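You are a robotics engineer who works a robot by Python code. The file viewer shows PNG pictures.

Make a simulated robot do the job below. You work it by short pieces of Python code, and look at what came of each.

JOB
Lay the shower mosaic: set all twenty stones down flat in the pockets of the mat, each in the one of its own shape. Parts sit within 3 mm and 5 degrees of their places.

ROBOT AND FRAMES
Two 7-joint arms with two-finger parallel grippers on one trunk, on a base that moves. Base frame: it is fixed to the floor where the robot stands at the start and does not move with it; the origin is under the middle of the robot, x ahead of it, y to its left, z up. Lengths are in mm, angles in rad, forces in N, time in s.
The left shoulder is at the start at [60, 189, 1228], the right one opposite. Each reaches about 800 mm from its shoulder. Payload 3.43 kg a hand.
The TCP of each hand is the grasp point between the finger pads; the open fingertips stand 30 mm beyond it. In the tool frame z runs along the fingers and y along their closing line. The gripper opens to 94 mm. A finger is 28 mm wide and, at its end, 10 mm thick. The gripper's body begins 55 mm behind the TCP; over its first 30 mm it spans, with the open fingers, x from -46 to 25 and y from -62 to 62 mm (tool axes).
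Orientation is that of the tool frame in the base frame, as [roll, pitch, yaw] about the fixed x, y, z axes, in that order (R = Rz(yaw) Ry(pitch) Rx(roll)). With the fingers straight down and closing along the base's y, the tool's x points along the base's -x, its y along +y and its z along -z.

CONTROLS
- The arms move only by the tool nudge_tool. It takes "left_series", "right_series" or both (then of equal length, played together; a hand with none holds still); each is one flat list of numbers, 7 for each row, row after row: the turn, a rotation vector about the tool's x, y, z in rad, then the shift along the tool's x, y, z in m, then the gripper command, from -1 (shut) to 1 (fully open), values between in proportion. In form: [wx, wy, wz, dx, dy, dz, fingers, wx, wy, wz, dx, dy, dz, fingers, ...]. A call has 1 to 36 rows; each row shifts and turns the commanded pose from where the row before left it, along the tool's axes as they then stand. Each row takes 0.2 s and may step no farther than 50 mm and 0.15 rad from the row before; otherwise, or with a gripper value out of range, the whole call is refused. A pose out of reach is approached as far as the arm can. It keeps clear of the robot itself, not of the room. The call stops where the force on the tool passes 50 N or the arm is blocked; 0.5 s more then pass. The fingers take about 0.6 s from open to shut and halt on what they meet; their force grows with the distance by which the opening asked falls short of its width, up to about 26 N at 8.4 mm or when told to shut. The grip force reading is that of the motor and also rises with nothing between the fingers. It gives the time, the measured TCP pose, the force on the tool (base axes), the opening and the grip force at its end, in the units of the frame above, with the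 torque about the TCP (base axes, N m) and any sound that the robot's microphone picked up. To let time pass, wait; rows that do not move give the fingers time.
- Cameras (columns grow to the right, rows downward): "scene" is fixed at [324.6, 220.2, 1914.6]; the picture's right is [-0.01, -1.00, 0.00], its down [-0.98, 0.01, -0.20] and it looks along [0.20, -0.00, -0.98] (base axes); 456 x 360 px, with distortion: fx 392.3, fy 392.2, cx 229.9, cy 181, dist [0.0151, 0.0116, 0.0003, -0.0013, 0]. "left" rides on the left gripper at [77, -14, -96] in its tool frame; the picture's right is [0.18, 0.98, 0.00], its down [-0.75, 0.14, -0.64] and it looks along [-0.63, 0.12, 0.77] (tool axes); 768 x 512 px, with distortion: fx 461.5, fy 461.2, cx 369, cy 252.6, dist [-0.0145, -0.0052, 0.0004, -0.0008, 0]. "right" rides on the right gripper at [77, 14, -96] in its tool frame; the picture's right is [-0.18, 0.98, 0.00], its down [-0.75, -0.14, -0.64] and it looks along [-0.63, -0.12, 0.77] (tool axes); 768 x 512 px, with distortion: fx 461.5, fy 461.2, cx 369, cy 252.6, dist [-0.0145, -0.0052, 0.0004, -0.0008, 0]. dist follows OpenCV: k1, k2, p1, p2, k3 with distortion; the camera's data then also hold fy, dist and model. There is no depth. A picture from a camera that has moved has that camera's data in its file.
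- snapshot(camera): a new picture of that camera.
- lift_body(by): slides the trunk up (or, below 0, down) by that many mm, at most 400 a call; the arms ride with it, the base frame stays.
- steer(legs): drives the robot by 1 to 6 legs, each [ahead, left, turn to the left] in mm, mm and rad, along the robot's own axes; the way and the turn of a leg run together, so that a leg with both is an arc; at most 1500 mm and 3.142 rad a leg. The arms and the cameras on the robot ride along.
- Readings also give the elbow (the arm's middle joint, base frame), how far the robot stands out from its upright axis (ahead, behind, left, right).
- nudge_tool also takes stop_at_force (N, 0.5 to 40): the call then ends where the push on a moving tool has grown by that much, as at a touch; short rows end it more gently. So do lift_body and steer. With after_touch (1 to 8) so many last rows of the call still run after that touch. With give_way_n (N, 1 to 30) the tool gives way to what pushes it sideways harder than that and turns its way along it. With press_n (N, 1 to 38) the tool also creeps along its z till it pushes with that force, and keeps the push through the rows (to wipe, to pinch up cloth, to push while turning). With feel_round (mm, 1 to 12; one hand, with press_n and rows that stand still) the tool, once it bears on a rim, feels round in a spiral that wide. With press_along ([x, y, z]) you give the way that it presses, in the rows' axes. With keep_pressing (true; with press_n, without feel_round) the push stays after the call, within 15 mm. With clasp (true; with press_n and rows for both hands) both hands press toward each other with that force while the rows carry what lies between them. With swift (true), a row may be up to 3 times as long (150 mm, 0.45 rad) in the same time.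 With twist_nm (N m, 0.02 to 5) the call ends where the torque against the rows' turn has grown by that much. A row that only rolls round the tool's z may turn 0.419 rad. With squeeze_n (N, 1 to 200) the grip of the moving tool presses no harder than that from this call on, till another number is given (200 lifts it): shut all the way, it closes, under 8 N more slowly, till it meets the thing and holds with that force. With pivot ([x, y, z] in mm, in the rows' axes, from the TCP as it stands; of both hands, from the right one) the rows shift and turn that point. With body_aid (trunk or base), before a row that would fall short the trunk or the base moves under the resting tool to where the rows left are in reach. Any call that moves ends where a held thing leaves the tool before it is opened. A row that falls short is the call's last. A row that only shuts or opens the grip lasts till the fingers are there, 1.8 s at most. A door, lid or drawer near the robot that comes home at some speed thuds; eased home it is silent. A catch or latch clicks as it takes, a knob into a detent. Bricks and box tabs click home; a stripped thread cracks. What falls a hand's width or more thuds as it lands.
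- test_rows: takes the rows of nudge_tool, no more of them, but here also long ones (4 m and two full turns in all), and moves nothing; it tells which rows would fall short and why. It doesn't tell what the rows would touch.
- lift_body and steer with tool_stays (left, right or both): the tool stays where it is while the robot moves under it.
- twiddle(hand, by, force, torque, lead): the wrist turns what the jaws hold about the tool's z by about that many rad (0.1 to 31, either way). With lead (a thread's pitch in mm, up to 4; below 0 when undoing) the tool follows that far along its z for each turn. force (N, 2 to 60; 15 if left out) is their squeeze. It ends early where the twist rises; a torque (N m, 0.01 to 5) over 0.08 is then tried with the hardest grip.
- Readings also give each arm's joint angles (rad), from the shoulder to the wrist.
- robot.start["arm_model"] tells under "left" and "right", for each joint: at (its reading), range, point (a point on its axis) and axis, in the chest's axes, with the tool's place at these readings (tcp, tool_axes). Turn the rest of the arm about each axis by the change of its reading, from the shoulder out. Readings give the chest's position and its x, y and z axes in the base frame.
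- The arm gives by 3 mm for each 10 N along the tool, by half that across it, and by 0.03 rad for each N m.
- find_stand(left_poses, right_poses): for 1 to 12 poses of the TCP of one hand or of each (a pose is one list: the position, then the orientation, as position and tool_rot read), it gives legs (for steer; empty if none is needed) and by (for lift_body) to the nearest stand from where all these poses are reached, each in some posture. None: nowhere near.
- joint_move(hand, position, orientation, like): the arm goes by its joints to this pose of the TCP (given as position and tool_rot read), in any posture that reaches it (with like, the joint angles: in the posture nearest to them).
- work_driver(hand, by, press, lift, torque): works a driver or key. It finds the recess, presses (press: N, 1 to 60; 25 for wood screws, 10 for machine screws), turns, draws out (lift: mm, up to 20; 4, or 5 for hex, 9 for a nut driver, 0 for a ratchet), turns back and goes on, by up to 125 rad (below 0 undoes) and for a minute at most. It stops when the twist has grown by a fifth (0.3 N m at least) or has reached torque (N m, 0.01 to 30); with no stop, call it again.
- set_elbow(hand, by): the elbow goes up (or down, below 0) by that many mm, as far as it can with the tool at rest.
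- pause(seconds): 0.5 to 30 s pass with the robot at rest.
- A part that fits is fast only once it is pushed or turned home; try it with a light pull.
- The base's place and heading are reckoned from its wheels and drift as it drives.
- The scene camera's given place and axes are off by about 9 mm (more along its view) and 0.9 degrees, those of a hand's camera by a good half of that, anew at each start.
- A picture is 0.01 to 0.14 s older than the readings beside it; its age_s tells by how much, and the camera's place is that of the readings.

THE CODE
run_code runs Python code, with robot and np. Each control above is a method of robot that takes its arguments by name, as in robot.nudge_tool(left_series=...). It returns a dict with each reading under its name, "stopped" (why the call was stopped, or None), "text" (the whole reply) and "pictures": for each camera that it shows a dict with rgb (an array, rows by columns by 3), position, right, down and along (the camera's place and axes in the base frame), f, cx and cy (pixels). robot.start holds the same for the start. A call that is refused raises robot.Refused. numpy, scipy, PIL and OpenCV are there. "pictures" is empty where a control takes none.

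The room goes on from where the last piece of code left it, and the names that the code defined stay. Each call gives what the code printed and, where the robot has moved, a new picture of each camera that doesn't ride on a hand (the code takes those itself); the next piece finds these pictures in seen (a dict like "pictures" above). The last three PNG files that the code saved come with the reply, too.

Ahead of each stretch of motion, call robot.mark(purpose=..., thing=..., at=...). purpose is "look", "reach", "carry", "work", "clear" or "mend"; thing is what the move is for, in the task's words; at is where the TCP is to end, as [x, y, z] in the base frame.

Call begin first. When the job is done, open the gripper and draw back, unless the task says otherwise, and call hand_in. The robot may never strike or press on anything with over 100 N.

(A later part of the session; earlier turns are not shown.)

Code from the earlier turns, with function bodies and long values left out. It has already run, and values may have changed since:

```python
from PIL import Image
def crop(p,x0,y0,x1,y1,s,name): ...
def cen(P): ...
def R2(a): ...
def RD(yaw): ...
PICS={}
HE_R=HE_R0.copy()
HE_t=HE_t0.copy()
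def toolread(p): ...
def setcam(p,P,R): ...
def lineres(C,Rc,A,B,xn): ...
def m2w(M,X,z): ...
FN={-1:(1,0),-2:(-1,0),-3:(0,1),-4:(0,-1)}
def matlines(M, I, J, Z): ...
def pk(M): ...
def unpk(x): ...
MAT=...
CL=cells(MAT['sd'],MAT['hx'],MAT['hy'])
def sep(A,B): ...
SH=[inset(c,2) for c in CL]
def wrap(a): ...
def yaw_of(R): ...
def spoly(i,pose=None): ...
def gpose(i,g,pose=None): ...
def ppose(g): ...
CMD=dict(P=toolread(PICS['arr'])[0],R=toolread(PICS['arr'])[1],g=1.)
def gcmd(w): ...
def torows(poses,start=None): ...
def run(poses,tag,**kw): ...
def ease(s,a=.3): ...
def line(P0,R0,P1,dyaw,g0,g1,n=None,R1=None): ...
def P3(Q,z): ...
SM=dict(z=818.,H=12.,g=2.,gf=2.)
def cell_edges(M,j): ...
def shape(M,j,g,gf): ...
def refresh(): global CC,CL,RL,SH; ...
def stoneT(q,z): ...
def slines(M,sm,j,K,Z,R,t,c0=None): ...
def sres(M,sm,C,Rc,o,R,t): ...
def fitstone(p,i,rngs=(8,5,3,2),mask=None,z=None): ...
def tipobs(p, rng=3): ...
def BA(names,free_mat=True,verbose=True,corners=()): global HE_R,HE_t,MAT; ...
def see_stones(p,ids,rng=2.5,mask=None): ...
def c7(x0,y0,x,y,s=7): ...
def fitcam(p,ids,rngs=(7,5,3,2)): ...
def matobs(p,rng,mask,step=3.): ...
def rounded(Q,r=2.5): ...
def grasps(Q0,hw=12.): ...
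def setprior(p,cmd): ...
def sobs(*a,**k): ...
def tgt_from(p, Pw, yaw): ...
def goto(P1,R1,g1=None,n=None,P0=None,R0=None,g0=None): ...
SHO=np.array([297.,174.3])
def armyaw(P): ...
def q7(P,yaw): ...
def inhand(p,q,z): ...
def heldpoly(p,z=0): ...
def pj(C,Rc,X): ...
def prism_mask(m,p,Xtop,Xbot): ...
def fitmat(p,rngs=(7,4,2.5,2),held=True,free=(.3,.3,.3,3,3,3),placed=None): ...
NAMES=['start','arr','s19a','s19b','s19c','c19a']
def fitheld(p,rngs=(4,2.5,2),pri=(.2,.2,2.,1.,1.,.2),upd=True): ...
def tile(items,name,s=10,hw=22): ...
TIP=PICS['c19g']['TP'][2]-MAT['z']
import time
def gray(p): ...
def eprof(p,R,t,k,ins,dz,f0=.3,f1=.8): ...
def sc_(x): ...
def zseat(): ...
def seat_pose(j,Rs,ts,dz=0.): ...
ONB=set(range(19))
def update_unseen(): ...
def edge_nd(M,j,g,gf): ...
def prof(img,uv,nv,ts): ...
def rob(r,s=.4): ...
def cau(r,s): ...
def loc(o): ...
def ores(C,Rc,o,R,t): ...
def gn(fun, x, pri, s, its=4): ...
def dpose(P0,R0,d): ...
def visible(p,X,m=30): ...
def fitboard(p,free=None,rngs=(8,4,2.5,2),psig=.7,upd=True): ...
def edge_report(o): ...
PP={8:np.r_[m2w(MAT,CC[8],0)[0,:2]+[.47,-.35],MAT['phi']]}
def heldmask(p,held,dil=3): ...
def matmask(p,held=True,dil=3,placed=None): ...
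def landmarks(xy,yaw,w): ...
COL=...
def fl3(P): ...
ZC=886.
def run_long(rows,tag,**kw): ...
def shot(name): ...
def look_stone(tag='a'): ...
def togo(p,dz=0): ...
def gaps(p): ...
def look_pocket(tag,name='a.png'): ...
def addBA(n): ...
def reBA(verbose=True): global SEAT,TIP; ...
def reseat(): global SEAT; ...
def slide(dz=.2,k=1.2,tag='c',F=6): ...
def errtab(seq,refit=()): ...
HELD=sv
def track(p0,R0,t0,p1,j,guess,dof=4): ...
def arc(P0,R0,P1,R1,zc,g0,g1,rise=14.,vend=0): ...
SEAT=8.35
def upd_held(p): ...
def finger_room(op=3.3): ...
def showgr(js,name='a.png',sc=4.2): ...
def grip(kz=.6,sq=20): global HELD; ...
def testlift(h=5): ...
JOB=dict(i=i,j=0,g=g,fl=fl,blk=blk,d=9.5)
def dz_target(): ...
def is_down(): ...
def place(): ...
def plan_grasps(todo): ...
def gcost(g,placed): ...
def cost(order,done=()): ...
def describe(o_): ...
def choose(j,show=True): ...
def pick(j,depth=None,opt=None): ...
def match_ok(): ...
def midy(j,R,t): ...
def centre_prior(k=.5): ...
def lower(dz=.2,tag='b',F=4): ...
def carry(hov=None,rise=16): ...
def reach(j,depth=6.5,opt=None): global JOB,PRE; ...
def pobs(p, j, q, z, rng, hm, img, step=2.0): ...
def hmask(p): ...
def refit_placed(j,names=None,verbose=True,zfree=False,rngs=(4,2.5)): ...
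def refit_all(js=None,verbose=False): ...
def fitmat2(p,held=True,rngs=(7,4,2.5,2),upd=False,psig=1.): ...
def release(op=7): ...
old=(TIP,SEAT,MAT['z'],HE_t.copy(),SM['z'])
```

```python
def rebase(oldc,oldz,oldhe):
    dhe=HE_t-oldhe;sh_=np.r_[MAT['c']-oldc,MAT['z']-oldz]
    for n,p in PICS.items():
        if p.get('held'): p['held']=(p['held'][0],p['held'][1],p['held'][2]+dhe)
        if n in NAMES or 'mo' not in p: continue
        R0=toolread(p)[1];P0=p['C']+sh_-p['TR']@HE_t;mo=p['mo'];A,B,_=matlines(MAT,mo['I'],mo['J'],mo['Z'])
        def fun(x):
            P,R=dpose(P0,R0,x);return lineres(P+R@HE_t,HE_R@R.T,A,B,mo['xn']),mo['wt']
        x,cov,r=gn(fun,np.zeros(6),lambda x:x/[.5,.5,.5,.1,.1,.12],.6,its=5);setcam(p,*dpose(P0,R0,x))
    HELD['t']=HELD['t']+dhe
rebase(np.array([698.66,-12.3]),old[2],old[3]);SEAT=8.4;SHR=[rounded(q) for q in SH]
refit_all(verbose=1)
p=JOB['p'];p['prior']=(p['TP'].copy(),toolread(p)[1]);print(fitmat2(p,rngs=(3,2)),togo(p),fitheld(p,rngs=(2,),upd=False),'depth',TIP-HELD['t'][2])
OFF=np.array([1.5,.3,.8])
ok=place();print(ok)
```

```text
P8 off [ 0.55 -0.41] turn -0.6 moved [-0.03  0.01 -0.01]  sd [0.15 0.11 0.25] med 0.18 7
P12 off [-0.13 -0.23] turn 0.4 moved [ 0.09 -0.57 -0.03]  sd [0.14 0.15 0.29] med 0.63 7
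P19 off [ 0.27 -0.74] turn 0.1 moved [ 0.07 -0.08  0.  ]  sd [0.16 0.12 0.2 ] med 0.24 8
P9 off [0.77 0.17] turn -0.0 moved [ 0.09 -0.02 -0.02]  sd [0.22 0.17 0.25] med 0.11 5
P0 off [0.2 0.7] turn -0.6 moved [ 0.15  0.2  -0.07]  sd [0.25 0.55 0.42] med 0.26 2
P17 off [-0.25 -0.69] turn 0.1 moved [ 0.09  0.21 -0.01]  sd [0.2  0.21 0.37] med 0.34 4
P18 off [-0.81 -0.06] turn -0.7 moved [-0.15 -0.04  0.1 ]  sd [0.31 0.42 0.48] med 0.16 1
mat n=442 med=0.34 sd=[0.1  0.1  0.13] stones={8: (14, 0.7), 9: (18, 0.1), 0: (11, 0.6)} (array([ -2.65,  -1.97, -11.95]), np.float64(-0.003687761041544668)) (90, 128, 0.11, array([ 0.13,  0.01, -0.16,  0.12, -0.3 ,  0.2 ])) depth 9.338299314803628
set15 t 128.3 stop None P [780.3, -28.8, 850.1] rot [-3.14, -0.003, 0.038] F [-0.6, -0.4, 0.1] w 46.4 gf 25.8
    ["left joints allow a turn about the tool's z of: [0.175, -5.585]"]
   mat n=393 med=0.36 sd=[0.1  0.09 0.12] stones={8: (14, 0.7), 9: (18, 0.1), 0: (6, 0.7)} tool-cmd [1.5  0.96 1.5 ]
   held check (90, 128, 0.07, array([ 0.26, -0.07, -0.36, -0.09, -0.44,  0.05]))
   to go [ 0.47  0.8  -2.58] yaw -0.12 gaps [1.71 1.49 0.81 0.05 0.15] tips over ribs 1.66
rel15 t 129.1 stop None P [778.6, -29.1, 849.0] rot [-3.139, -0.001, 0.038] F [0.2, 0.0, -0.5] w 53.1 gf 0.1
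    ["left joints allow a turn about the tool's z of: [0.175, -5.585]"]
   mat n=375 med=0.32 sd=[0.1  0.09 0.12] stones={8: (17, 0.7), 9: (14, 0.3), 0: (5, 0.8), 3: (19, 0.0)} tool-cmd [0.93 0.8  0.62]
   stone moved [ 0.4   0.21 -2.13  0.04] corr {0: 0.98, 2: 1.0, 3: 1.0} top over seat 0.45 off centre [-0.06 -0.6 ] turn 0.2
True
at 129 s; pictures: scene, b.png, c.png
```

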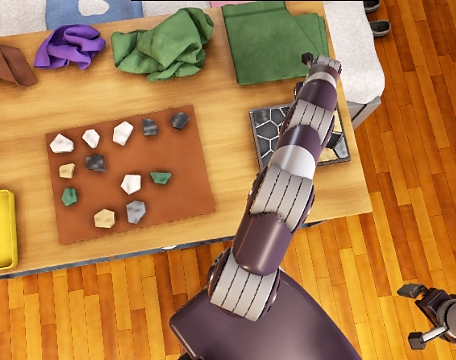

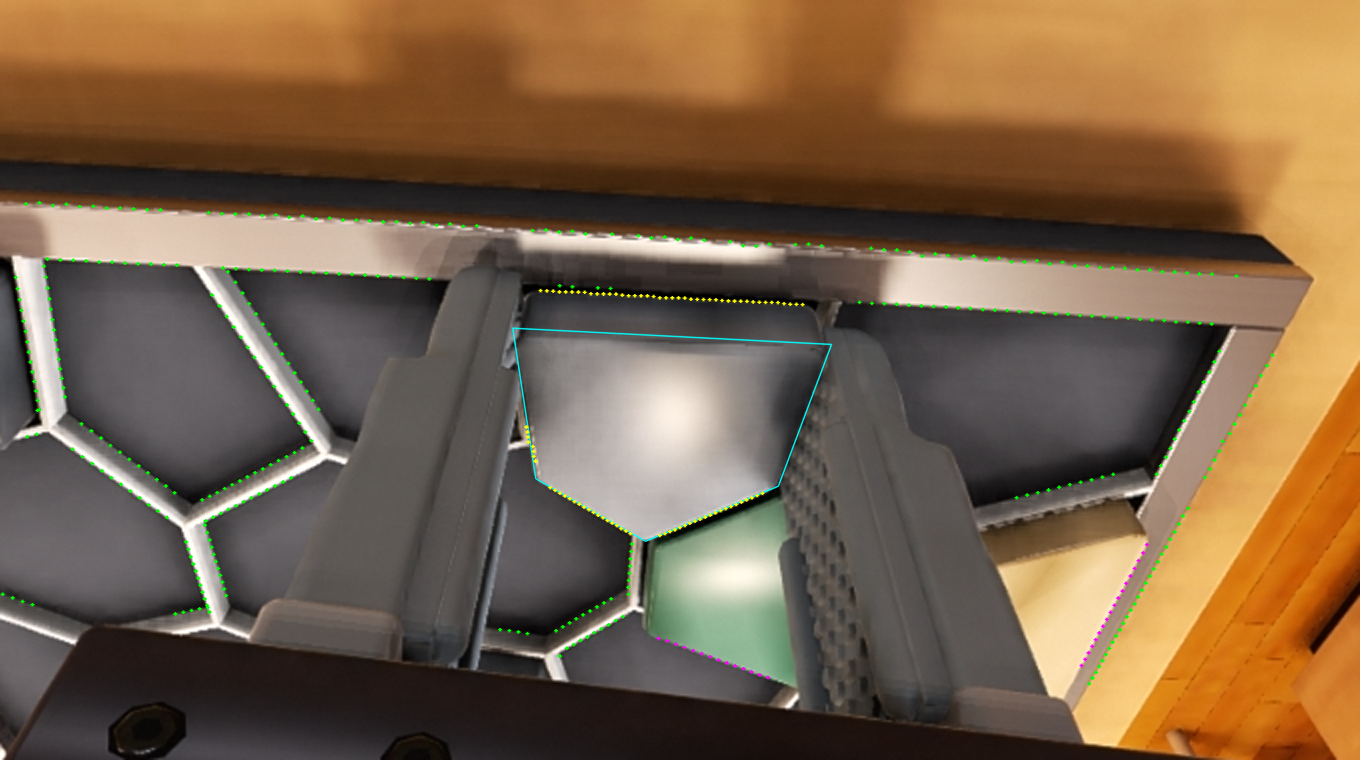

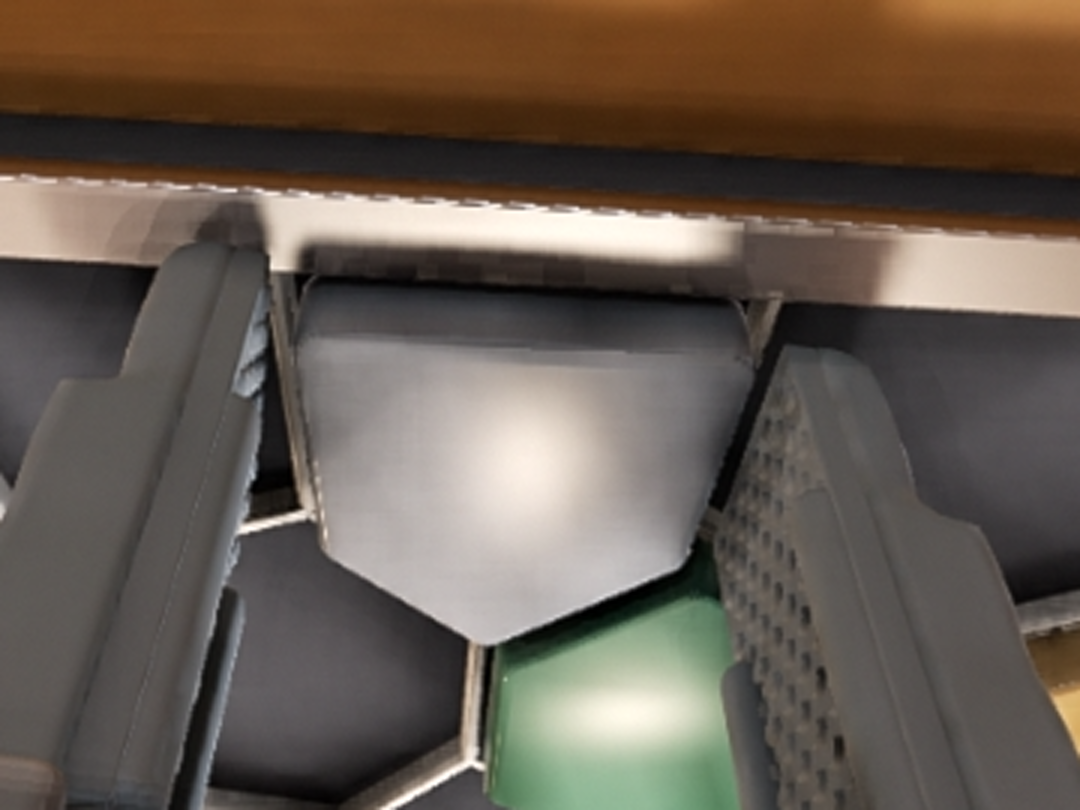

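```python
def lower(dz=.2,tag='b',F=4,gain=.87):
    p=JOB['p'];e,ey=togo(p,dz);P0=CMD['P'].copy();R1=RD(yaw_of(CMD['R'])+ey)
    fr=[.2,.5,.8,1.] if np.linalg.norm(e[:2])<1.5 else [0,.2,.5,.8,1.]
    rows=[(np.r_[P0[:2]+e[:2]*gain,P0[2]+e[2]*f],R1,-1.) for f in fr]
    r=run(rows,f"set{HELD['i']}",stop_at_force=F)
    if r['stopped']: CMD['P'][2]=r['left_position'][2]-.5
    q=look_pocket(tag,'b.png')
    if r['stopped']: CMD['P'][2]=q['TP'][2]-.8
    return r
if pick(15):
    Image.open('a.png').save('c.png');carry()
```

```text
P15 S12 c=3.11 k=0 s=0.0 xc=-1.6 mg=10 w=52.1 blk=False clr=8 q7=-1.92,2.58 turn=2.05,3.33 lm=52
  P15 S12 c=3.16 k=2 s=3.0 xc=5.4 mg=10 w=54.3 blk=False clr=2 q7=-2.47,2.05 turn=1.52,3.33 lm=61
reach12 t 134.2 stop None P [552.9, 475.4, 842.5] rot [3.14, 0.004, 2.085] F [-0.1, -0.3, 1.0] w 66.2 gf 0.1
    ["left joints allow a turn about the tool's z of: [1.047, -4.887]"]
  tool-cmd [ 0.54  1.67 -1.07] sd [0.18 0.16 0.17] stone moved [ 0.17 -0.45 -0.1 ] edges {'0': (-0.0, 20), '1': (0.2, 21), '2': (0.0, 23), '3f': (0.2, 20), '4f': (-0.2, 18)}
  grasp err (tool) [-1.24 -1.11 -0.77] yaw -0.2 {2: (88, 0.3), 6: (44, 2.0), 12: (102, 0.2), 17: (54, 0.7)}
grip12 t 135.7 stop None P [551.0, 474.4, 842.3] rot [-3.141, 0.004, 2.085] F [0.0, -0.5, -0.5] w 51.7 gf 26.4
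    ["left joints allow a turn about the tool's z of: [1.047, -4.887]"]
  tool-cmd [-0.11  1.35 -0.71] sd [0.19 0.16 0.17] stone moved [-0.51 -0.2  -0.03] edges {'1': (0.1, 20), '2': (-0.0, 19), '3f': (0.3, 20), '4f': (0.1, 18)}
  depth 8.95 w expected 52.1 in hand [ 0.22 -2.28 23.31] free fit (114, 151, 0.05, array([ 0.14,  0.11, -0.14,  1.08, -0.34,  0.29]))
carry12 t 142.2 stop None P [615.1, 72.8, 857.5] rot [-3.141, 0.003, -0.863] F [-0.8, 0.5, -0.1] w 51.7 gf 26.1
    ["left joints allow a turn about the tool's z of: [5.585, -0.349]"]
   mat n=256 med=0.43 sd=[0.08 0.12 0.22] stones={17: (7, 0.1)} tool-cmd [ 2.4  -0.81  0.53]
   held check (113, 151, 0.11, array([ 0.08,  0.19, -0.1 ,  0.56,  0.74, -0.54]))
   to go [-0.92  1.07 -9.43] yaw -0.27 gaps [ 0.78  2.32  1.83 -0.02 -0.51] tips over ribs 8.88
   held (112, 151, 0.1, array([ 0.05,  0.17,  0.02,  0.22,  0.3 , -0.46])) to go [-0.83  1.23 -9.41] yaw -0.54
   mid (np.float64(0.29), 0.6) finger room {} to go [-0.71  1.33 -9.41]
at 142 s; pictures: scene, b.png, c.png, a.png
```

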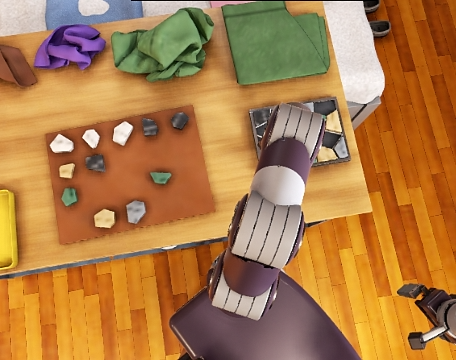

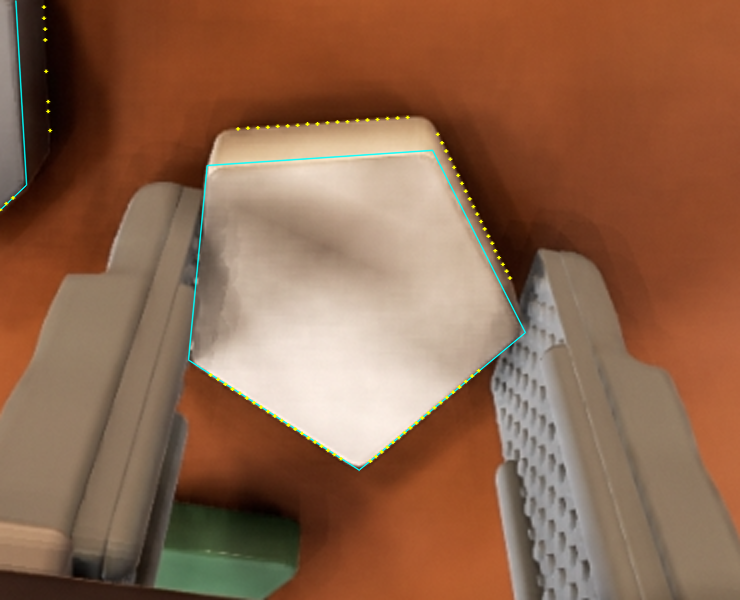

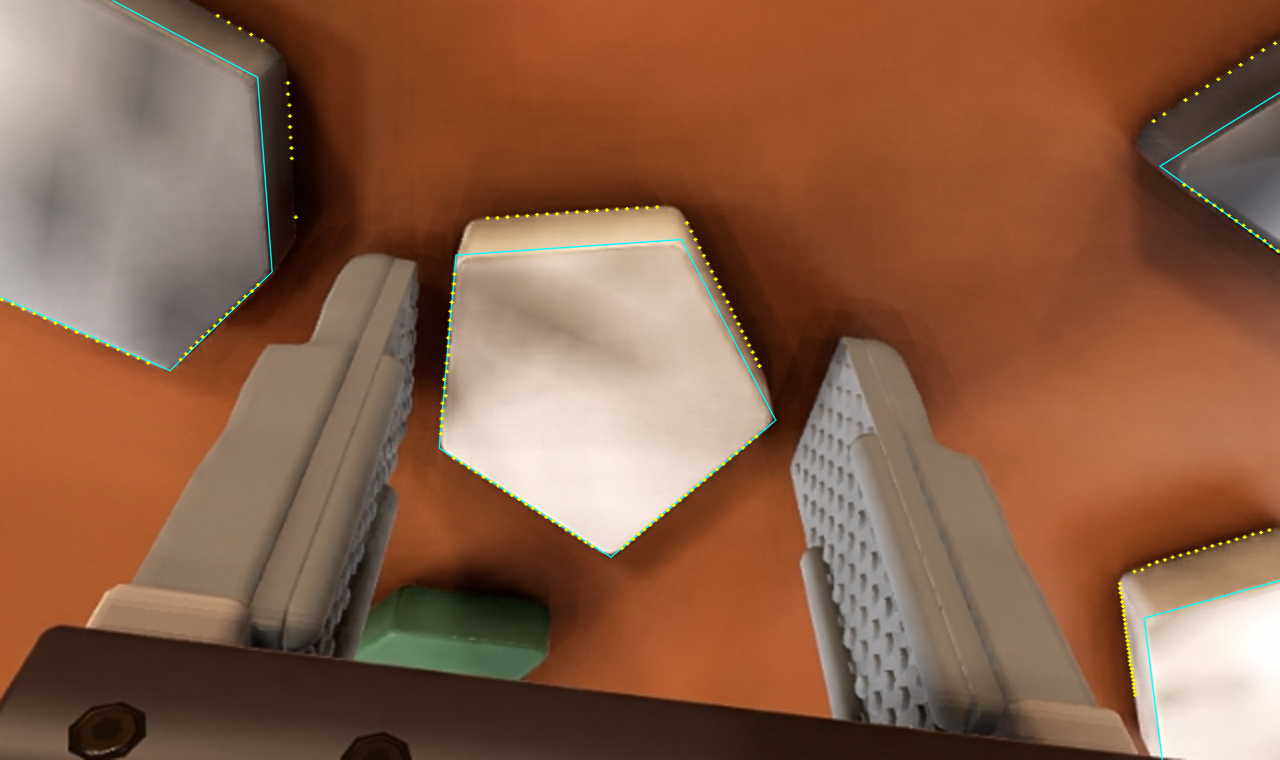

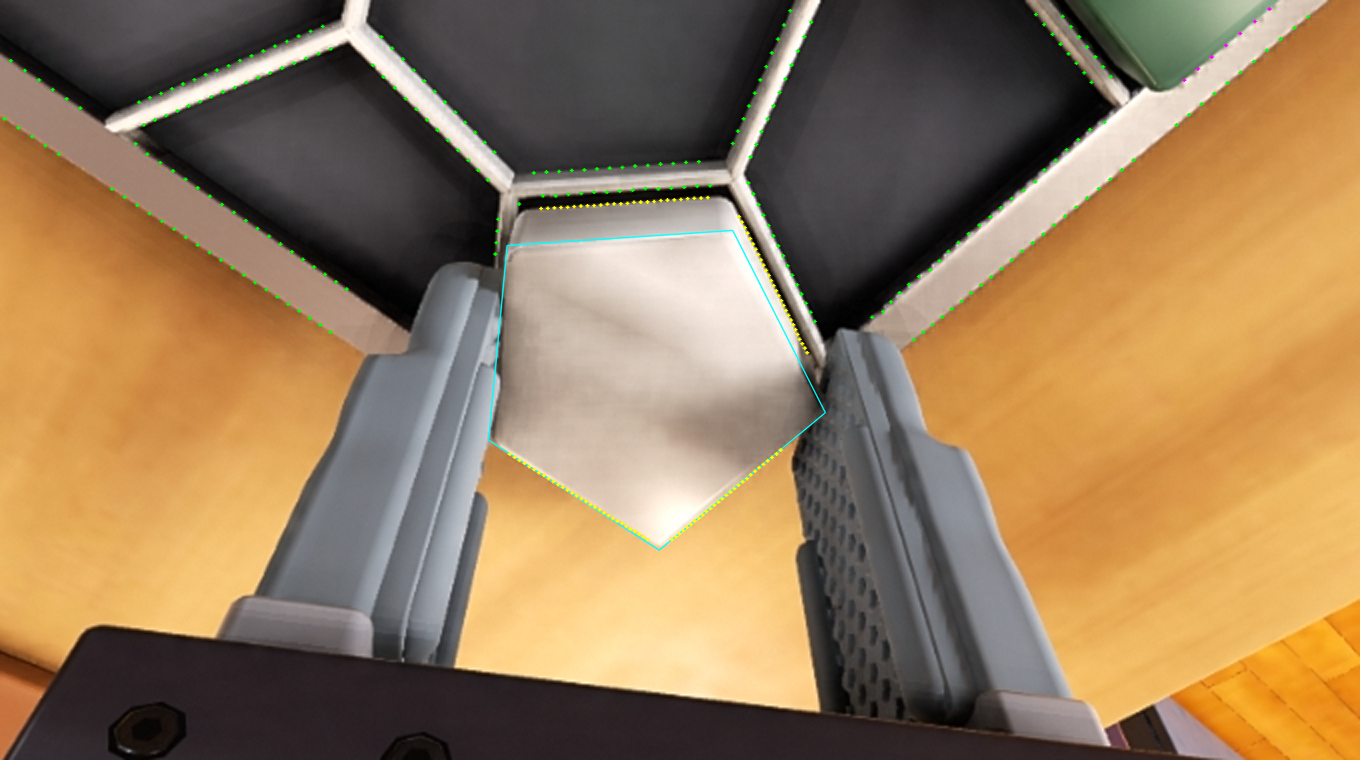

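```python
def matBA(names,its=4):
    global MAT
    x0=pk(MAT);idx=[3,4,5,6,7]+list(range(9,49));x=x0.copy();D={n:np.zeros(6) for n in names};base={n:(PICS[n]['TP'].copy(),toolread(PICS[n])[1]) for n in names};sg=np.array([.5,.5,.5,.1,.1,.12])
    rel={j:np.r_[(PP[j][:2]-MAT['c'])@R2(MAT['phi']),PP[j][2]] for j in PP}
    for it in range(its):
        Ms=[unpk(x)]+[unpk(x+1e-4*(np.arange(49)==k)) for k in idx];Hg=np.eye(len(idx))/1.5**2;bg=(x-x0)[idx]/1.5**2;keep={}
        for n in names:
            p=PICS[n];mo=p['mo'];cam=lambda d:(lambda P,R:(P+R@HE_t,HE_R@R.T))(*dpose(*base[n],d));C,Rc=cam(D[n]);A,B,_=matlines(Ms[0],mo['I'],mo['J'],mo['Z'])
            r=lineres(C,Rc,A,B,mo['xn']);w=mo['wt']*cau(r,.6)*(1 if n[0]=='a' or n.endswith('a') else .5);mo['r']=r
            Jg=np.array([(lineres(C,Rc,*matlines(M,mo['I'],mo['J'],mo['Z'])[:2],mo['xn'])-r)/1e-4 for M in Ms[1:]]).T*w[:,None]
            Jc=np.array([(lineres(*cam(D[n]+1e-4*np.eye(6)[k]),A,B,mo['xn'])-r)/1e-4 for k in range(6)]).T*w[:,None]
            Hc=np.linalg.inv(Jc.T@Jc+np.diag(1/sg**2));bc=Jc.T@(r*w)+D[n]/sg**2;X=Jg.T@Jc
            Hg=Hg+Jg.T@Jg-X@Hc@X.T;bg=bg+Jg.T@(r*w)-X@Hc@bc;keep[n]=(Hc,bc,X)
        dx=-np.linalg.solve(Hg,bg);x[idx]+=dx
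        for n in names: Hc,bc,X=keep[n];D[n]=D[n]-Hc@(bc+X.T@dx)
    old=[q.copy() for q in CL];MAT=unpk(x);refresh()
    for n in names: setcam(PICS[n],*dpose(*base[n],D[n]))
    print(x[3:8],'max seed move',np.abs(x-x0)[9:].max().round(2),'centre moves',max(np.linalg.norm(cen(a)-cen(b)) for a,b in zip(old,CL)).round(2))
    print({n:round(float(np.median(np.abs(PICS[n]['mo']['r']))),2) for n in names})
t0=time.time();matBA([n for n,p in PICS.items() if 'mo' in p and n not in('c15a','c19c','c19d','c19e','c19f') and len(p['mo']['I'])>100]+['c15a']);print(time.time()-t0)
p=JOB['p'];mo=p['mo']
print({(int(i),int(j),int(z)):round(float(np.median(mo['r'][(mo['I']==i)&(mo['J']==j)&(mo['Z']==z)])),1) for i,j,z in set(zip(mo['I'],mo['J'],mo['Z']))})
print(togo(p),p['TP']-CMD['P'])
```

```text
[ 90.6  123.59   4.23   2.28   9.04] max seed move 0.29 centre moves 0.09
{'arr': 0.16, 'c19a': 0.19, 'c19b': 0.21, 'c19g': 0.22, 'c9a': 0.17, 'c9b': 0.18, 'c9c': 0.16, 'r9': 0.18, 'c14a': 0.19, 'c14b': 0.17, 'r14': 0.16, 'c7a': 0.17, 'c7b': 0.14, 'r7': 0.14, 'c18a': 0.19, 'c18b': 0.18, 'r18': 0.18, 'c11a': 0.29, 'c11b': 0.27, 'r11': 0.26, 'c8a': 0.18, 'c8b': 0.31, 'r8': 0.24, 'c15b': 0.33, 'r15': 0.29, 'c12a': 0.39, 'c15a': 0.32}
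3.9937260150909424
{(10, 11, 0): -0.0, (10, 15, 0): -0.5, (11, 10, 1): -0.3, (16, 15, 1): -0.6, (5, -3, 2): 0.8, (16, 17, 1): -0.7, (17, -2, 2): -0.1, (10, -3, 0): 0.6, (11, 16, 1): -0.4, (16, -2, 0): 0.7, (16, 11, 0): -0.3, (15, 10, 1): -0.7, (15, 11, 0): 0.2, (10, 5, 0): -0.1, (5, 10, 1): -0.5, (10, -3, 2): 0.5, (11, 15, 1): 0.1, (16, -2, 2): -0.0, (17, 16, 0): 2.1, (5, -3, 0): 0.8}
(array([-0.7 ,  1.32, -9.38]), np.float64(-0.0096163646025893)) [ 2.41 -0.82  0.5 ]
at 142 s; pictures: none, as the robot has not moved
```

```python
SHR=[rounded(q) for q in SH]
ok=place();print(ok)
```

```text
set12 t 143.4 stop None P [615.1, 73.6, 849.5] rot [3.139, -0.002, -0.873] F [-0.8, -0.1, 1.0] w 51.7 gf 26.2
    ["left joints allow a turn about the tool's z of: [5.585, -0.349]"]
   mat n=260 med=0.37 sd=[0.07 0.11 0.18] stones={17: (7, 0.1)} tool-cmd [ 2.68 -0.73  0.79]
   held check (115, 151, 0.32, array([-0.6 , -0.15,  0.38,  0.86,  1.91,  2.74]))
   to go [-0.37  0.25 -0.91] yaw -0.05 gaps [0.77 1.59 1.55 0.65 0.34] tips over ribs 0.39
rel12 t 144.0 stop None P [615.1, 73.3, 849.4] rot [3.141, 0.0, -0.875] F [-1.9, -0.5, 3.9] w 58.3 gf 0.0
    ["left joints allow a turn about the tool's z of: [5.585, -0.349]"]
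   mat n=260 med=0.36 sd=[0.07 0.11 0.19] stones={17: (7, 0.1), 15: (31, 0.6)} tool-cmd [ 2.52 -1.1   0.68]
   stone moved [ 0.13 -0.16 -0.03 -0.13] corr {1: 0.99, 2: 1.0, 3: 0.98, 4: 1.0} top over seat 0.89 off centre [ 0.5  -0.41] turn -0.2
True
at 144 s; pictures: scene, b.png, c.png
```

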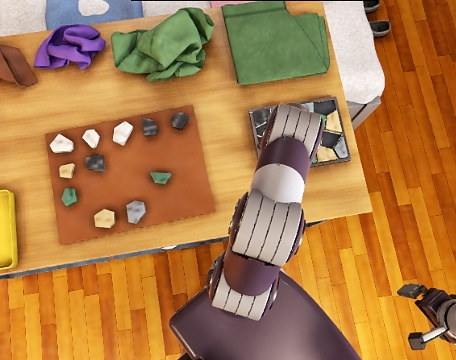

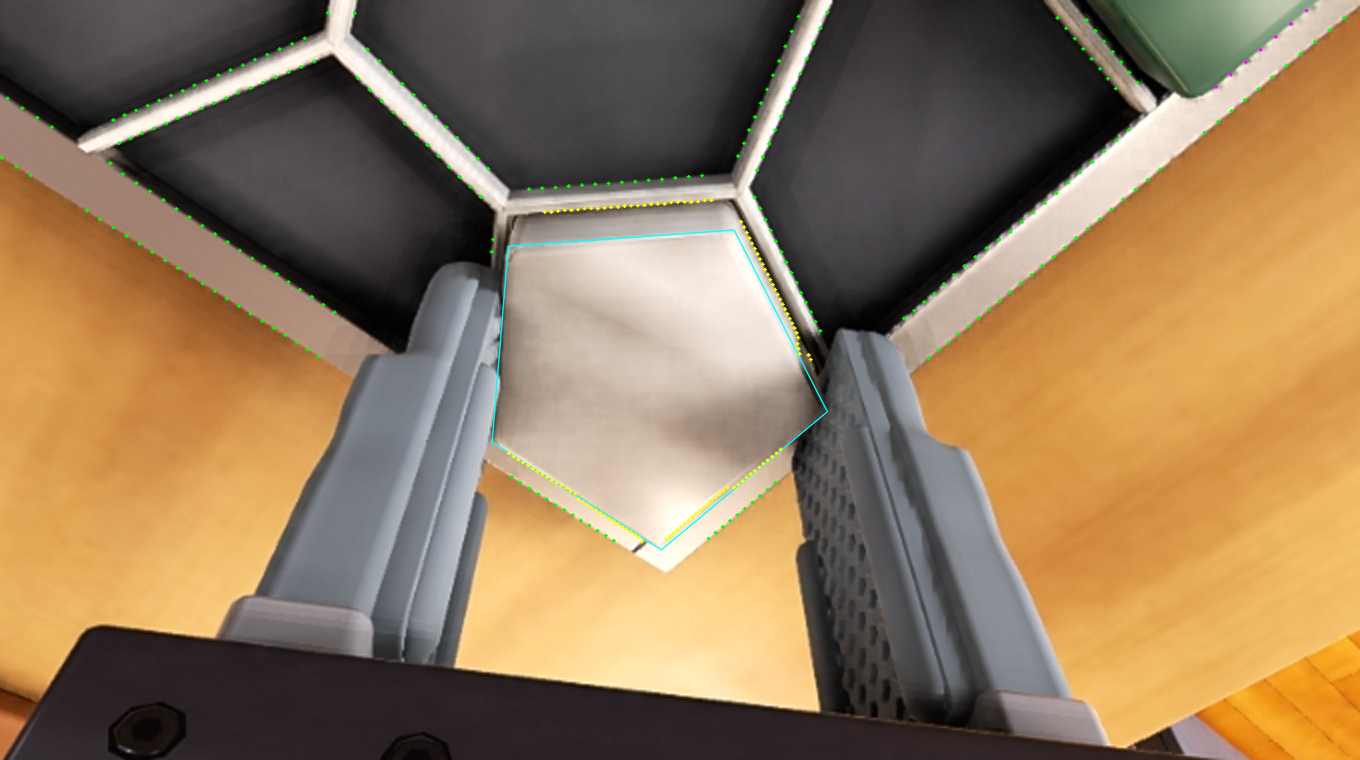

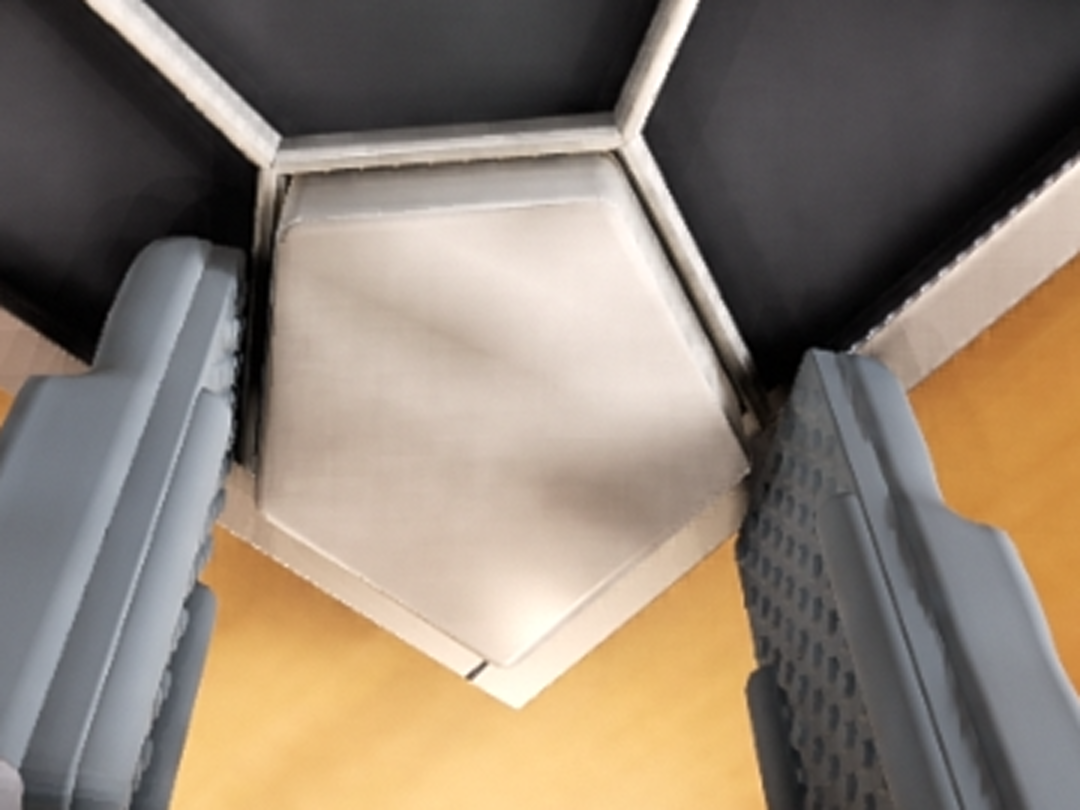

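```python
opt=choose(4,show=2);g,fl=opt[1],opt[2];b,yb=ppose(g);print(b,np.linalg.norm(b-SHO),np.degrees(wrap(yb+fl)))
P0=CMD['P']+[0,0,30];y0=yaw_of(CMD['R']);dy=q7(b,yb+fl)-q7(P0,y0)+wrap(armyaw(b)-armyaw(P0))
for ex in (0,4):
    u=(b-SHO)/np.linalg.norm(b-SHO)*ex
    ps_=[(P0,CMD['R'],0.)]+[(np.r_[P0[:2]+(b+u-P0[:2])*s,886],RD(y0+dy*s),0.) for s in (.25,.5,.75,1.)]+[(np.r_[b+u,z],RD(y0+dy),0.) for z in (870,857)]
    print(ex,robot.test_rows(left_series=torows(ps_))['text'])
```

```text
P4 S2 c=6.00 k=1 s=0.0 xc=1.9 mg=10 w=45.1 blk=True clr=23 q7=-1.13,2.24 turn=2.70,2.18 lm=53
  P4 S2 c=6.34 k=1 s=0.0 xc=1.9 mg=10 w=45.1 blk=True clr=23 q7=2.01,-0.90 turn=0.44,4.11 lm=36
  P4 S2 c=9.34 k=2 s=1.0 xc=4.9 mg=8 w=66.4 blk=True clr=19 q7=0.29,-2.62 turn=1.28,4.11 lm=63
[779.   -90.19] 549.7942533996381 99.5737624574699
0 every row is in reach
4 every row is in reach
at 144 s; pictures: scene
```

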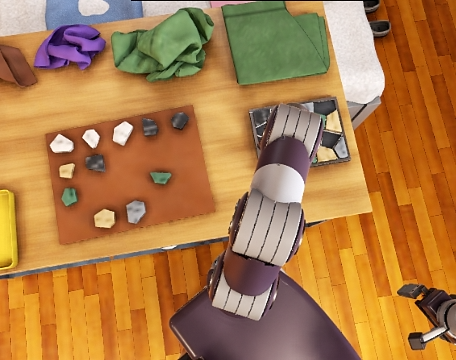

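```python
def carry(hov=None,rise=16):
    i,j=HELD['i'],HELD['j'];dep=TIP-HELD['t'][2];fr=finger_room()
    hov=hov or (max(9.7,dep+4.) if fr else 9.7)
    Pt,Rt=seat_pose(j,HELD['R'],HELD['t'],hov)
    robot.mark(purpose='carry',thing=f'{COL[i]} stone to its pocket',at=fl3(Pt-[0,0,hov]+[0,0,(dep+1.5)*any(v<.3 for v in fr.values())]))
    ONB.discard(i)
    r=run_long(arc(CMD['P'],CMD['R'],Pt-OFF,RD(yaw_of(Rt)),ZC,-1.,-1.,rise=rise,vend=2),f'carry{i}')
    assert not r['stopped']
    p=look_pocket('a');upd_held(p);print('   mid',centre_prior(),'finger room',finger_room(),'to go',togo(p)[0]);return p
if pick(4,depth=6.5,opt=opt):
    Image.open('a.png').save('c.png');carry()
```

```text
reach2 t 149.7 stop None P [701.9, 511.0, 844.5] rot [3.141, 0.0, 2.703] F [-0.3, -0.1, -0.8] w 58.6 gf 0.1
    ["left joints allow a turn about the tool's z of: [1.745, -4.014]"]
  tool-cmd [ 0.56  0.83 -0.78] sd [0.25 0.21 0.21] stone moved [-0.02 -0.01 -0.09] edges {'0f': (-1.1, 18), '1': (0.1, 38), '2': (0.2, 15), '3': (-0.4, 21), '4': (0.4, 21)}
  grasp err (tool) [ 0.38 -0.55 -0.48] yaw -0.1 {1: (66, 0.3), 2: (113, 0.3), 3: (20, 0.2)}
grip2 t 150.6 stop None P [703.5, 510.8, 845.3] rot [3.14, -0.002, 2.703] F [0.4, 0.6, 1.1] w 44.6 gf 26.1
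    ["left joints allow a turn about the tool's z of: [1.745, -4.014]"]
  tool-cmd [ 1.17  0.57 -0.47] sd [0.29 0.29 0.25] stone moved [ 0.21  0.49 -0.06] edges {'0f': (-1.3, 18), '1': (0.2, 9), '2': (0.1, 14), '3': (-0.1, 18), '4': (0.5, 16)}
  depth 6.67 w expected 45.1 in hand [ 0.91 -3.26 25.59] free fit (109, 168, 0.16, array([-0.09,  0.06, -0.69,  2.08,  2.58, -0.05]))
carry2 t 155.9 stop None P [778.4, -89.5, 859.6] rot [3.139, 0.002, -1.399] F [0.9, 0.3, -0.4] w 44.6 gf 26.2
    ["left joints allow a turn about the tool's z of: [5.236, -0.698]"]
   mat n=199 med=0.57 sd=[0.25 0.12 0.29] stones={8: (5, 1.1), 19: (11, 0.9), 9: (22, 0.2), 17: (9, 0.1), 18: (41, 0.2), 3: (14, 0.1)} tool-cmd [ 1.4  -1.47 -0.35]
   held check (110, 168, 0.13, array([-0.24,  0.08, -0.17,  0.56,  1.32, -0.26]))
   to go [ 0.15  1.69 -9.51] yaw -0.03 gaps [-0.41  1.63  2.55  1.23 -0.11] tips over ribs 11.25
   held (110, 168, 0.2, array([-0.26,  0.08,  0.04,  0.19,  0.6 , -0.27])) to go [ 0.28  1.46 -9.47] yaw -0.19
   mid (np.float64(0.03), 0.6) finger room {(1, 8): -10.2, (1, 9): -14.1} to go [ 0.56  1.51 -9.47]
at 156 s; pictures: scene, b.png, c.png, a.png
```

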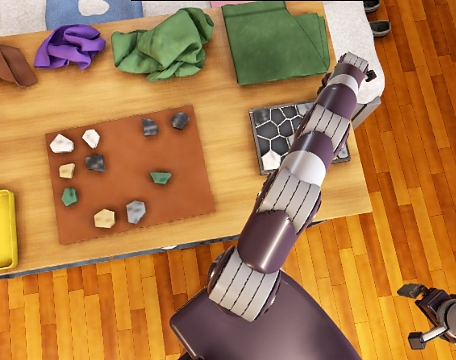

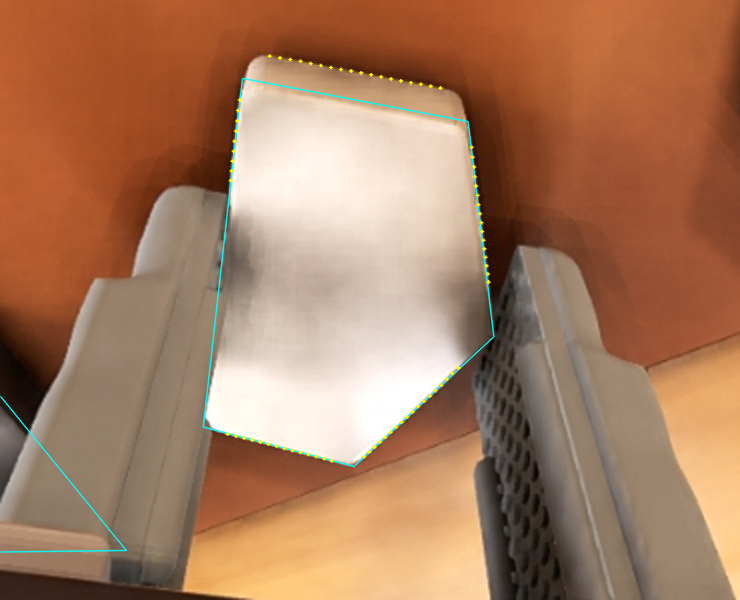

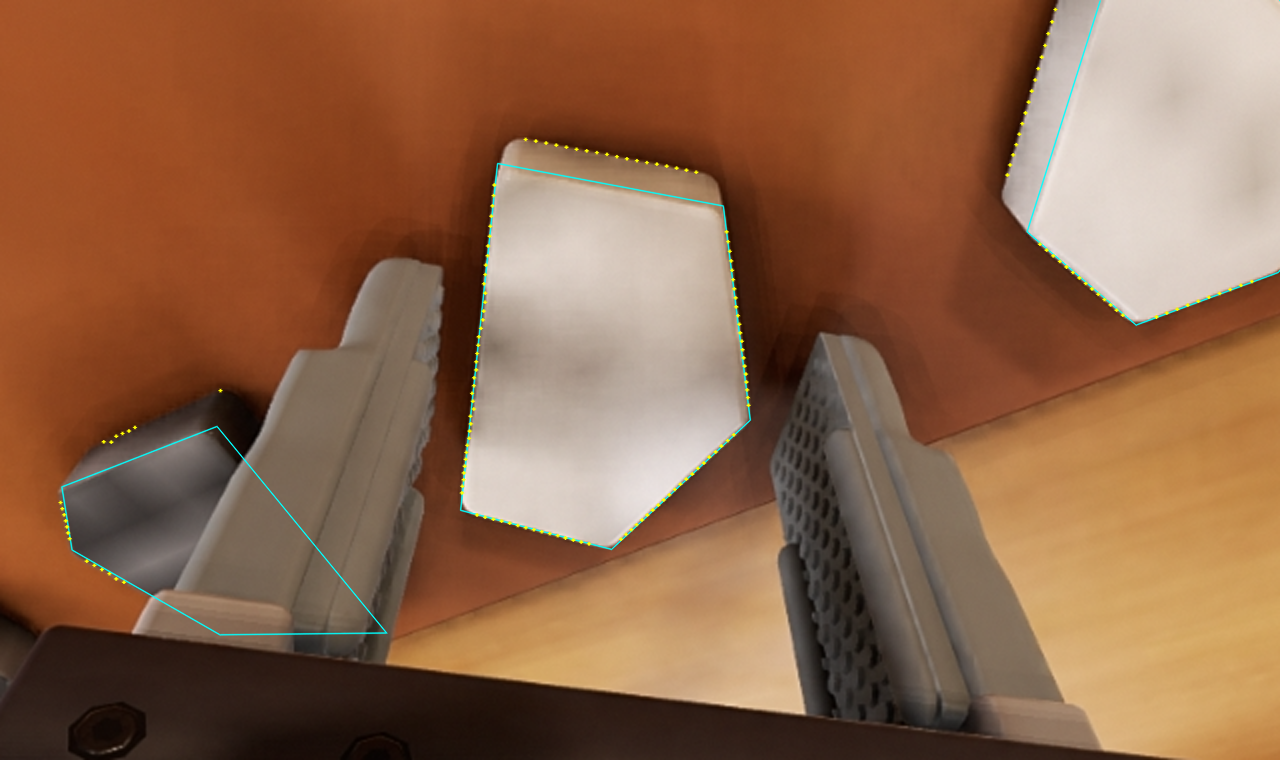

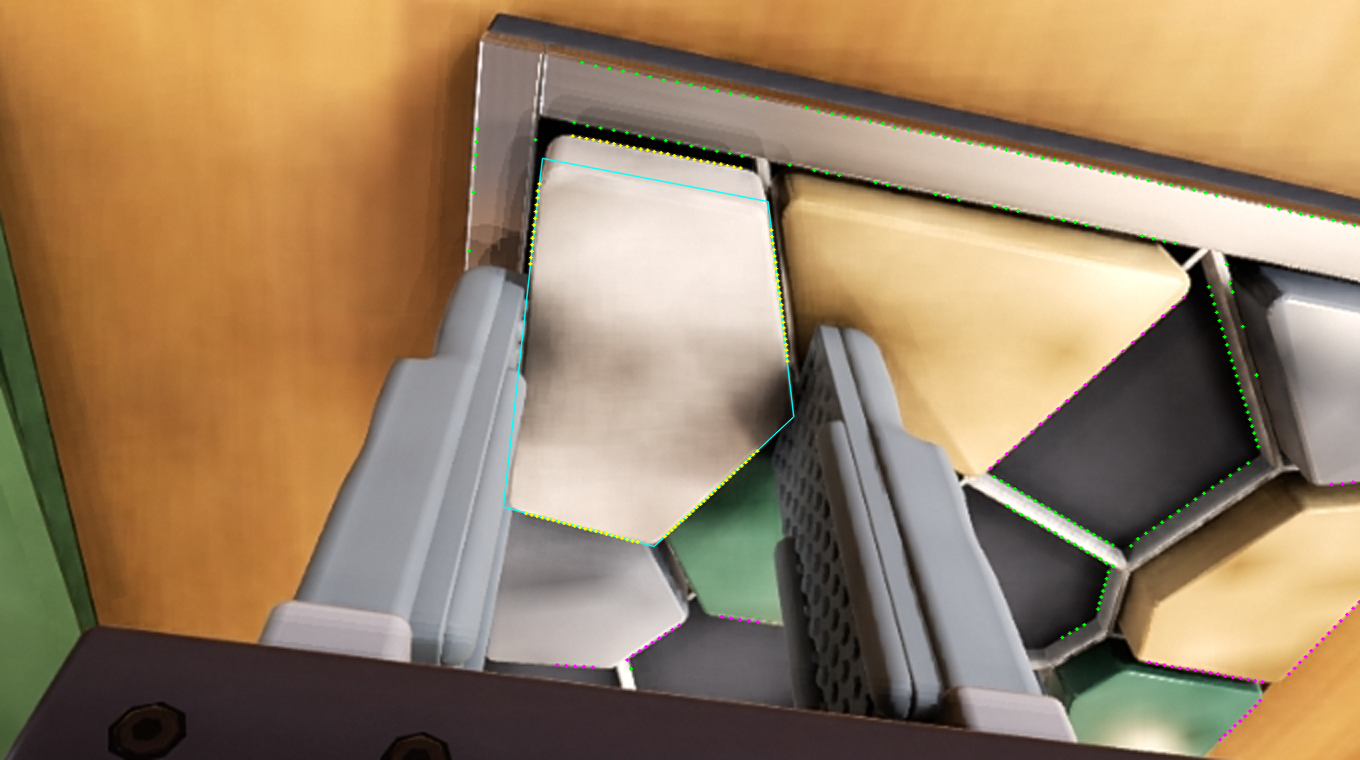

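```python
for k in('dzf','ei','eo'): MAT[k]=0.
def pk(M): return np.r_[M['c'],M['phi']*100,M['hx'],M['hy'],M['h'],M['w'],M['fw'],M['z'],M['sd'].ravel(),M['dzf'],M['ei'],M['eo']]
def unpk(x): return dict(c=x[:2].copy(),phi=x[2]/100,hx=x[3],hy=x[4],h=x[5],w=x[6],fw=x[7],z=x[8],sd=x[9:49].reshape(20,2).copy(),dzf=x[49],ei=x[50],eo=x[51])
def matlines(M,I,J,Z):
    sd=M['sd'];Jc=np.where(J<0,(I+1)%20,J)
    n=sd[Jc]-sd[I];n/=np.linalg.norm(n,axis=1,keepdims=True);d=np.sum(n*(sd[Jc]+sd[I])/2,1)-M['w']/2
    for k,v in FN.items():
        m=J==k;n[m]=v;d[m]=(M['hx'] if k>-3 else M['hy'])
    d=d+((Z==2)|(Z==4))*M['fw']+(Z==3)*M['ei']+(Z==4)*M['eo']
    z=M['z']-M['h']*(Z==1)+(J<0)*M['dzf'];t=np.c_[-n[:,1],n[:,0]]
    return m2w(M,n*d[:,None],z),m2w(M,n*d[:,None]+t,z),n
def retype(p,mo):
    cm=(p['C'][:2]-MAT['c'])@R2(MAT['phi'])
    for k,v in FN.items():
        s=cm@np.array(v)-(MAT['hx'] if k>-3 else MAT['hy']);m=mo['J']==k
        if s<-3: mo['Z'][m&(mo['Z']==0)]=3
        if s>MAT['fw']+3: mo['Z'][m&(mo['Z']==2)]=4
    return mo
_matobs=matobs
def matobs(p,*a,**k): return retype(p,_matobs(p,*a,**k))
for p in PICS.values():
    if 'mo' in p: retype(p,p['mo'])
def matBA(names,its=4):
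    global MAT
    x0=pk(MAT);idx=[3,4,5,6,7]+list(range(9,52));x=x0.copy();D={n:np.zeros(6) for n in names};base={n:(PICS[n]['TP'].copy(),toolread(PICS[n])[1]) for n in names};sg=np.array([.5,.5,.5,.1,.1,.12])
    for it in range(its):
        Ms=[unpk(x)]+[unpk(x+1e-4*(np.arange(52)==k)) for k in idx];Hg=np.eye(len(idx))/1.**2;bg=(x-x0)[idx]/1.**2;keep={}
        for n in names:
            p=PICS[n];mo=p['mo'];cam=lambda d:(lambda P,R:(P+R@HE_t,HE_R@R.T))(*dpose(*base[n],d));C,Rc=cam(D[n]);A,B,_=matlines(Ms[0],mo['I'],mo['J'],mo['Z'])
            r=lineres(C,Rc,A,B,mo['xn']);w=mo['wt']*cau(r,.6)*(1 if n[0]=='a' or n.endswith('a') else .5);mo['r']=r
            Jg=np.array([(lineres(C,Rc,*matlines(M,mo['I'],mo['J'],mo['Z'])[:2],mo['xn'])-r)/1e-4 for M in Ms[1:]]).T*w[:,None]
            Jc=np.array([(lineres(*cam(D[n]+1e-4*np.eye(6)[k]),A,B,mo['xn'])-r)/1e-4 for k in range(6)]).T*w[:,None]
            Hc=np.linalg.inv(Jc.T@Jc+np.diag(1/sg**2));bc=Jc.T@(r*w)+D[n]/sg**2;X=Jg.T@Jc
            Hg=Hg+Jg.T@Jg-X@Hc@X.T;bg=bg+Jg.T@(r*w)-X@Hc@bc;keep[n]=(Hc,bc,X)
        dx=-np.linalg.solve(Hg,bg);x[idx]+=dx
        for n in names: Hc,bc,X=keep[n];D[n]=D[n]-Hc@(bc+X.T@dx)
    old=[q.copy() for q in CL];MAT=unpk(x);refresh()
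    for n in names: setcam(PICS[n],*dpose(*base[n],D[n]))
    print(x[3:8],x[49:],'max seed move',np.abs(x-x0)[9:49].max().round(2),'centre moves',max(np.linalg.norm(cen(a)-cen(b)) for a,b in zip(old,CL)).round(2))
    print({n:round(float(np.median(np.abs(PICS[n]['mo']['r']))),2) for n in names})
def matnames(): return [n for n,p in PICS.items() if 'mo' in p and n not in('c19d','c19e','c19f') and len(p['mo']['I'])>100]
matBA(matnames(),its=5)
p=JOB['p'];mo=p['mo']
print({(int(i),int(j),int(z)):round(float(np.median(mo['r'][(mo['I']==i)&(mo['J']==j)&(mo['Z']==z)])),1) for i,j,z in sorted(set(zip(mo['I'],mo['J'],mo['Z'])))})
print(togo(p),[round(PICS[n]['TP'][2]-TIP-MAT['z'],2) for n in('c19g','r11','r12','r8','r18')])
crop(p,280,40,450,170,9,'b.png')
```

```text
[ 90.6  123.58   4.14   2.32   8.86] [ 0.4  -0.15 -0.06] max seed move 0.13 centre moves 0.07
{'arr': 0.15, 'c19a': 0.18, 'c19b': 0.2, 'c19c': 0.18, 'c19g': 0.18, 'c9a': 0.15, 'c9b': 0.17, 'c9c': 0.15, 'r9': 0.16, 'c14a': 0.19, 'c14b': 0.19, 'r14': 0.17, 'c7a': 0.18, 'c7b': 0.18, 'r7': 0.17, 'c15a': 0.29, 'c18a': 0.17, 'c18b': 0.15, 'r18': 0.14, 'c11a': 0.29, 'c11b': 0.3, 'r11': 0.24, 'c8a': 0.21, 'c8b': 0.24, 'r8': 0.21, 'c15b': 0.26, 'r15': 0.26, 'c12a': 0.26, 'c12b': 0.29, 'r12': 0.24, 'c2a': 0.17}
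{(4, -4, 0): 0.1, (4, -4, 4): -0.6, (4, -1, 2): 1.1, (4, -1, 3): 2.0, (7, 2, 1): 1.2, (9, -4, 0): 0.1, (9, -4, 4): -0.2, (13, 14, 0): 0.1, (13, 17, 1): -0.1, (13, 18, 1): -0.7, (14, 13, 1): -0.1, (14, 18, 1): 0.1, (14, 19, 1): 0.2, (19, -4, 4): -0.2, (19, 14, 0): 0.5}
(array([ 0.79,  1.47, -9.71]), np.float64(-0.0031837738464446375)) [np.float64(0.16), np.float64(-0.37), np.float64(0.26), np.float64(0.26), np.float64(0.22)]
at 156 s; pictures: b.png
```

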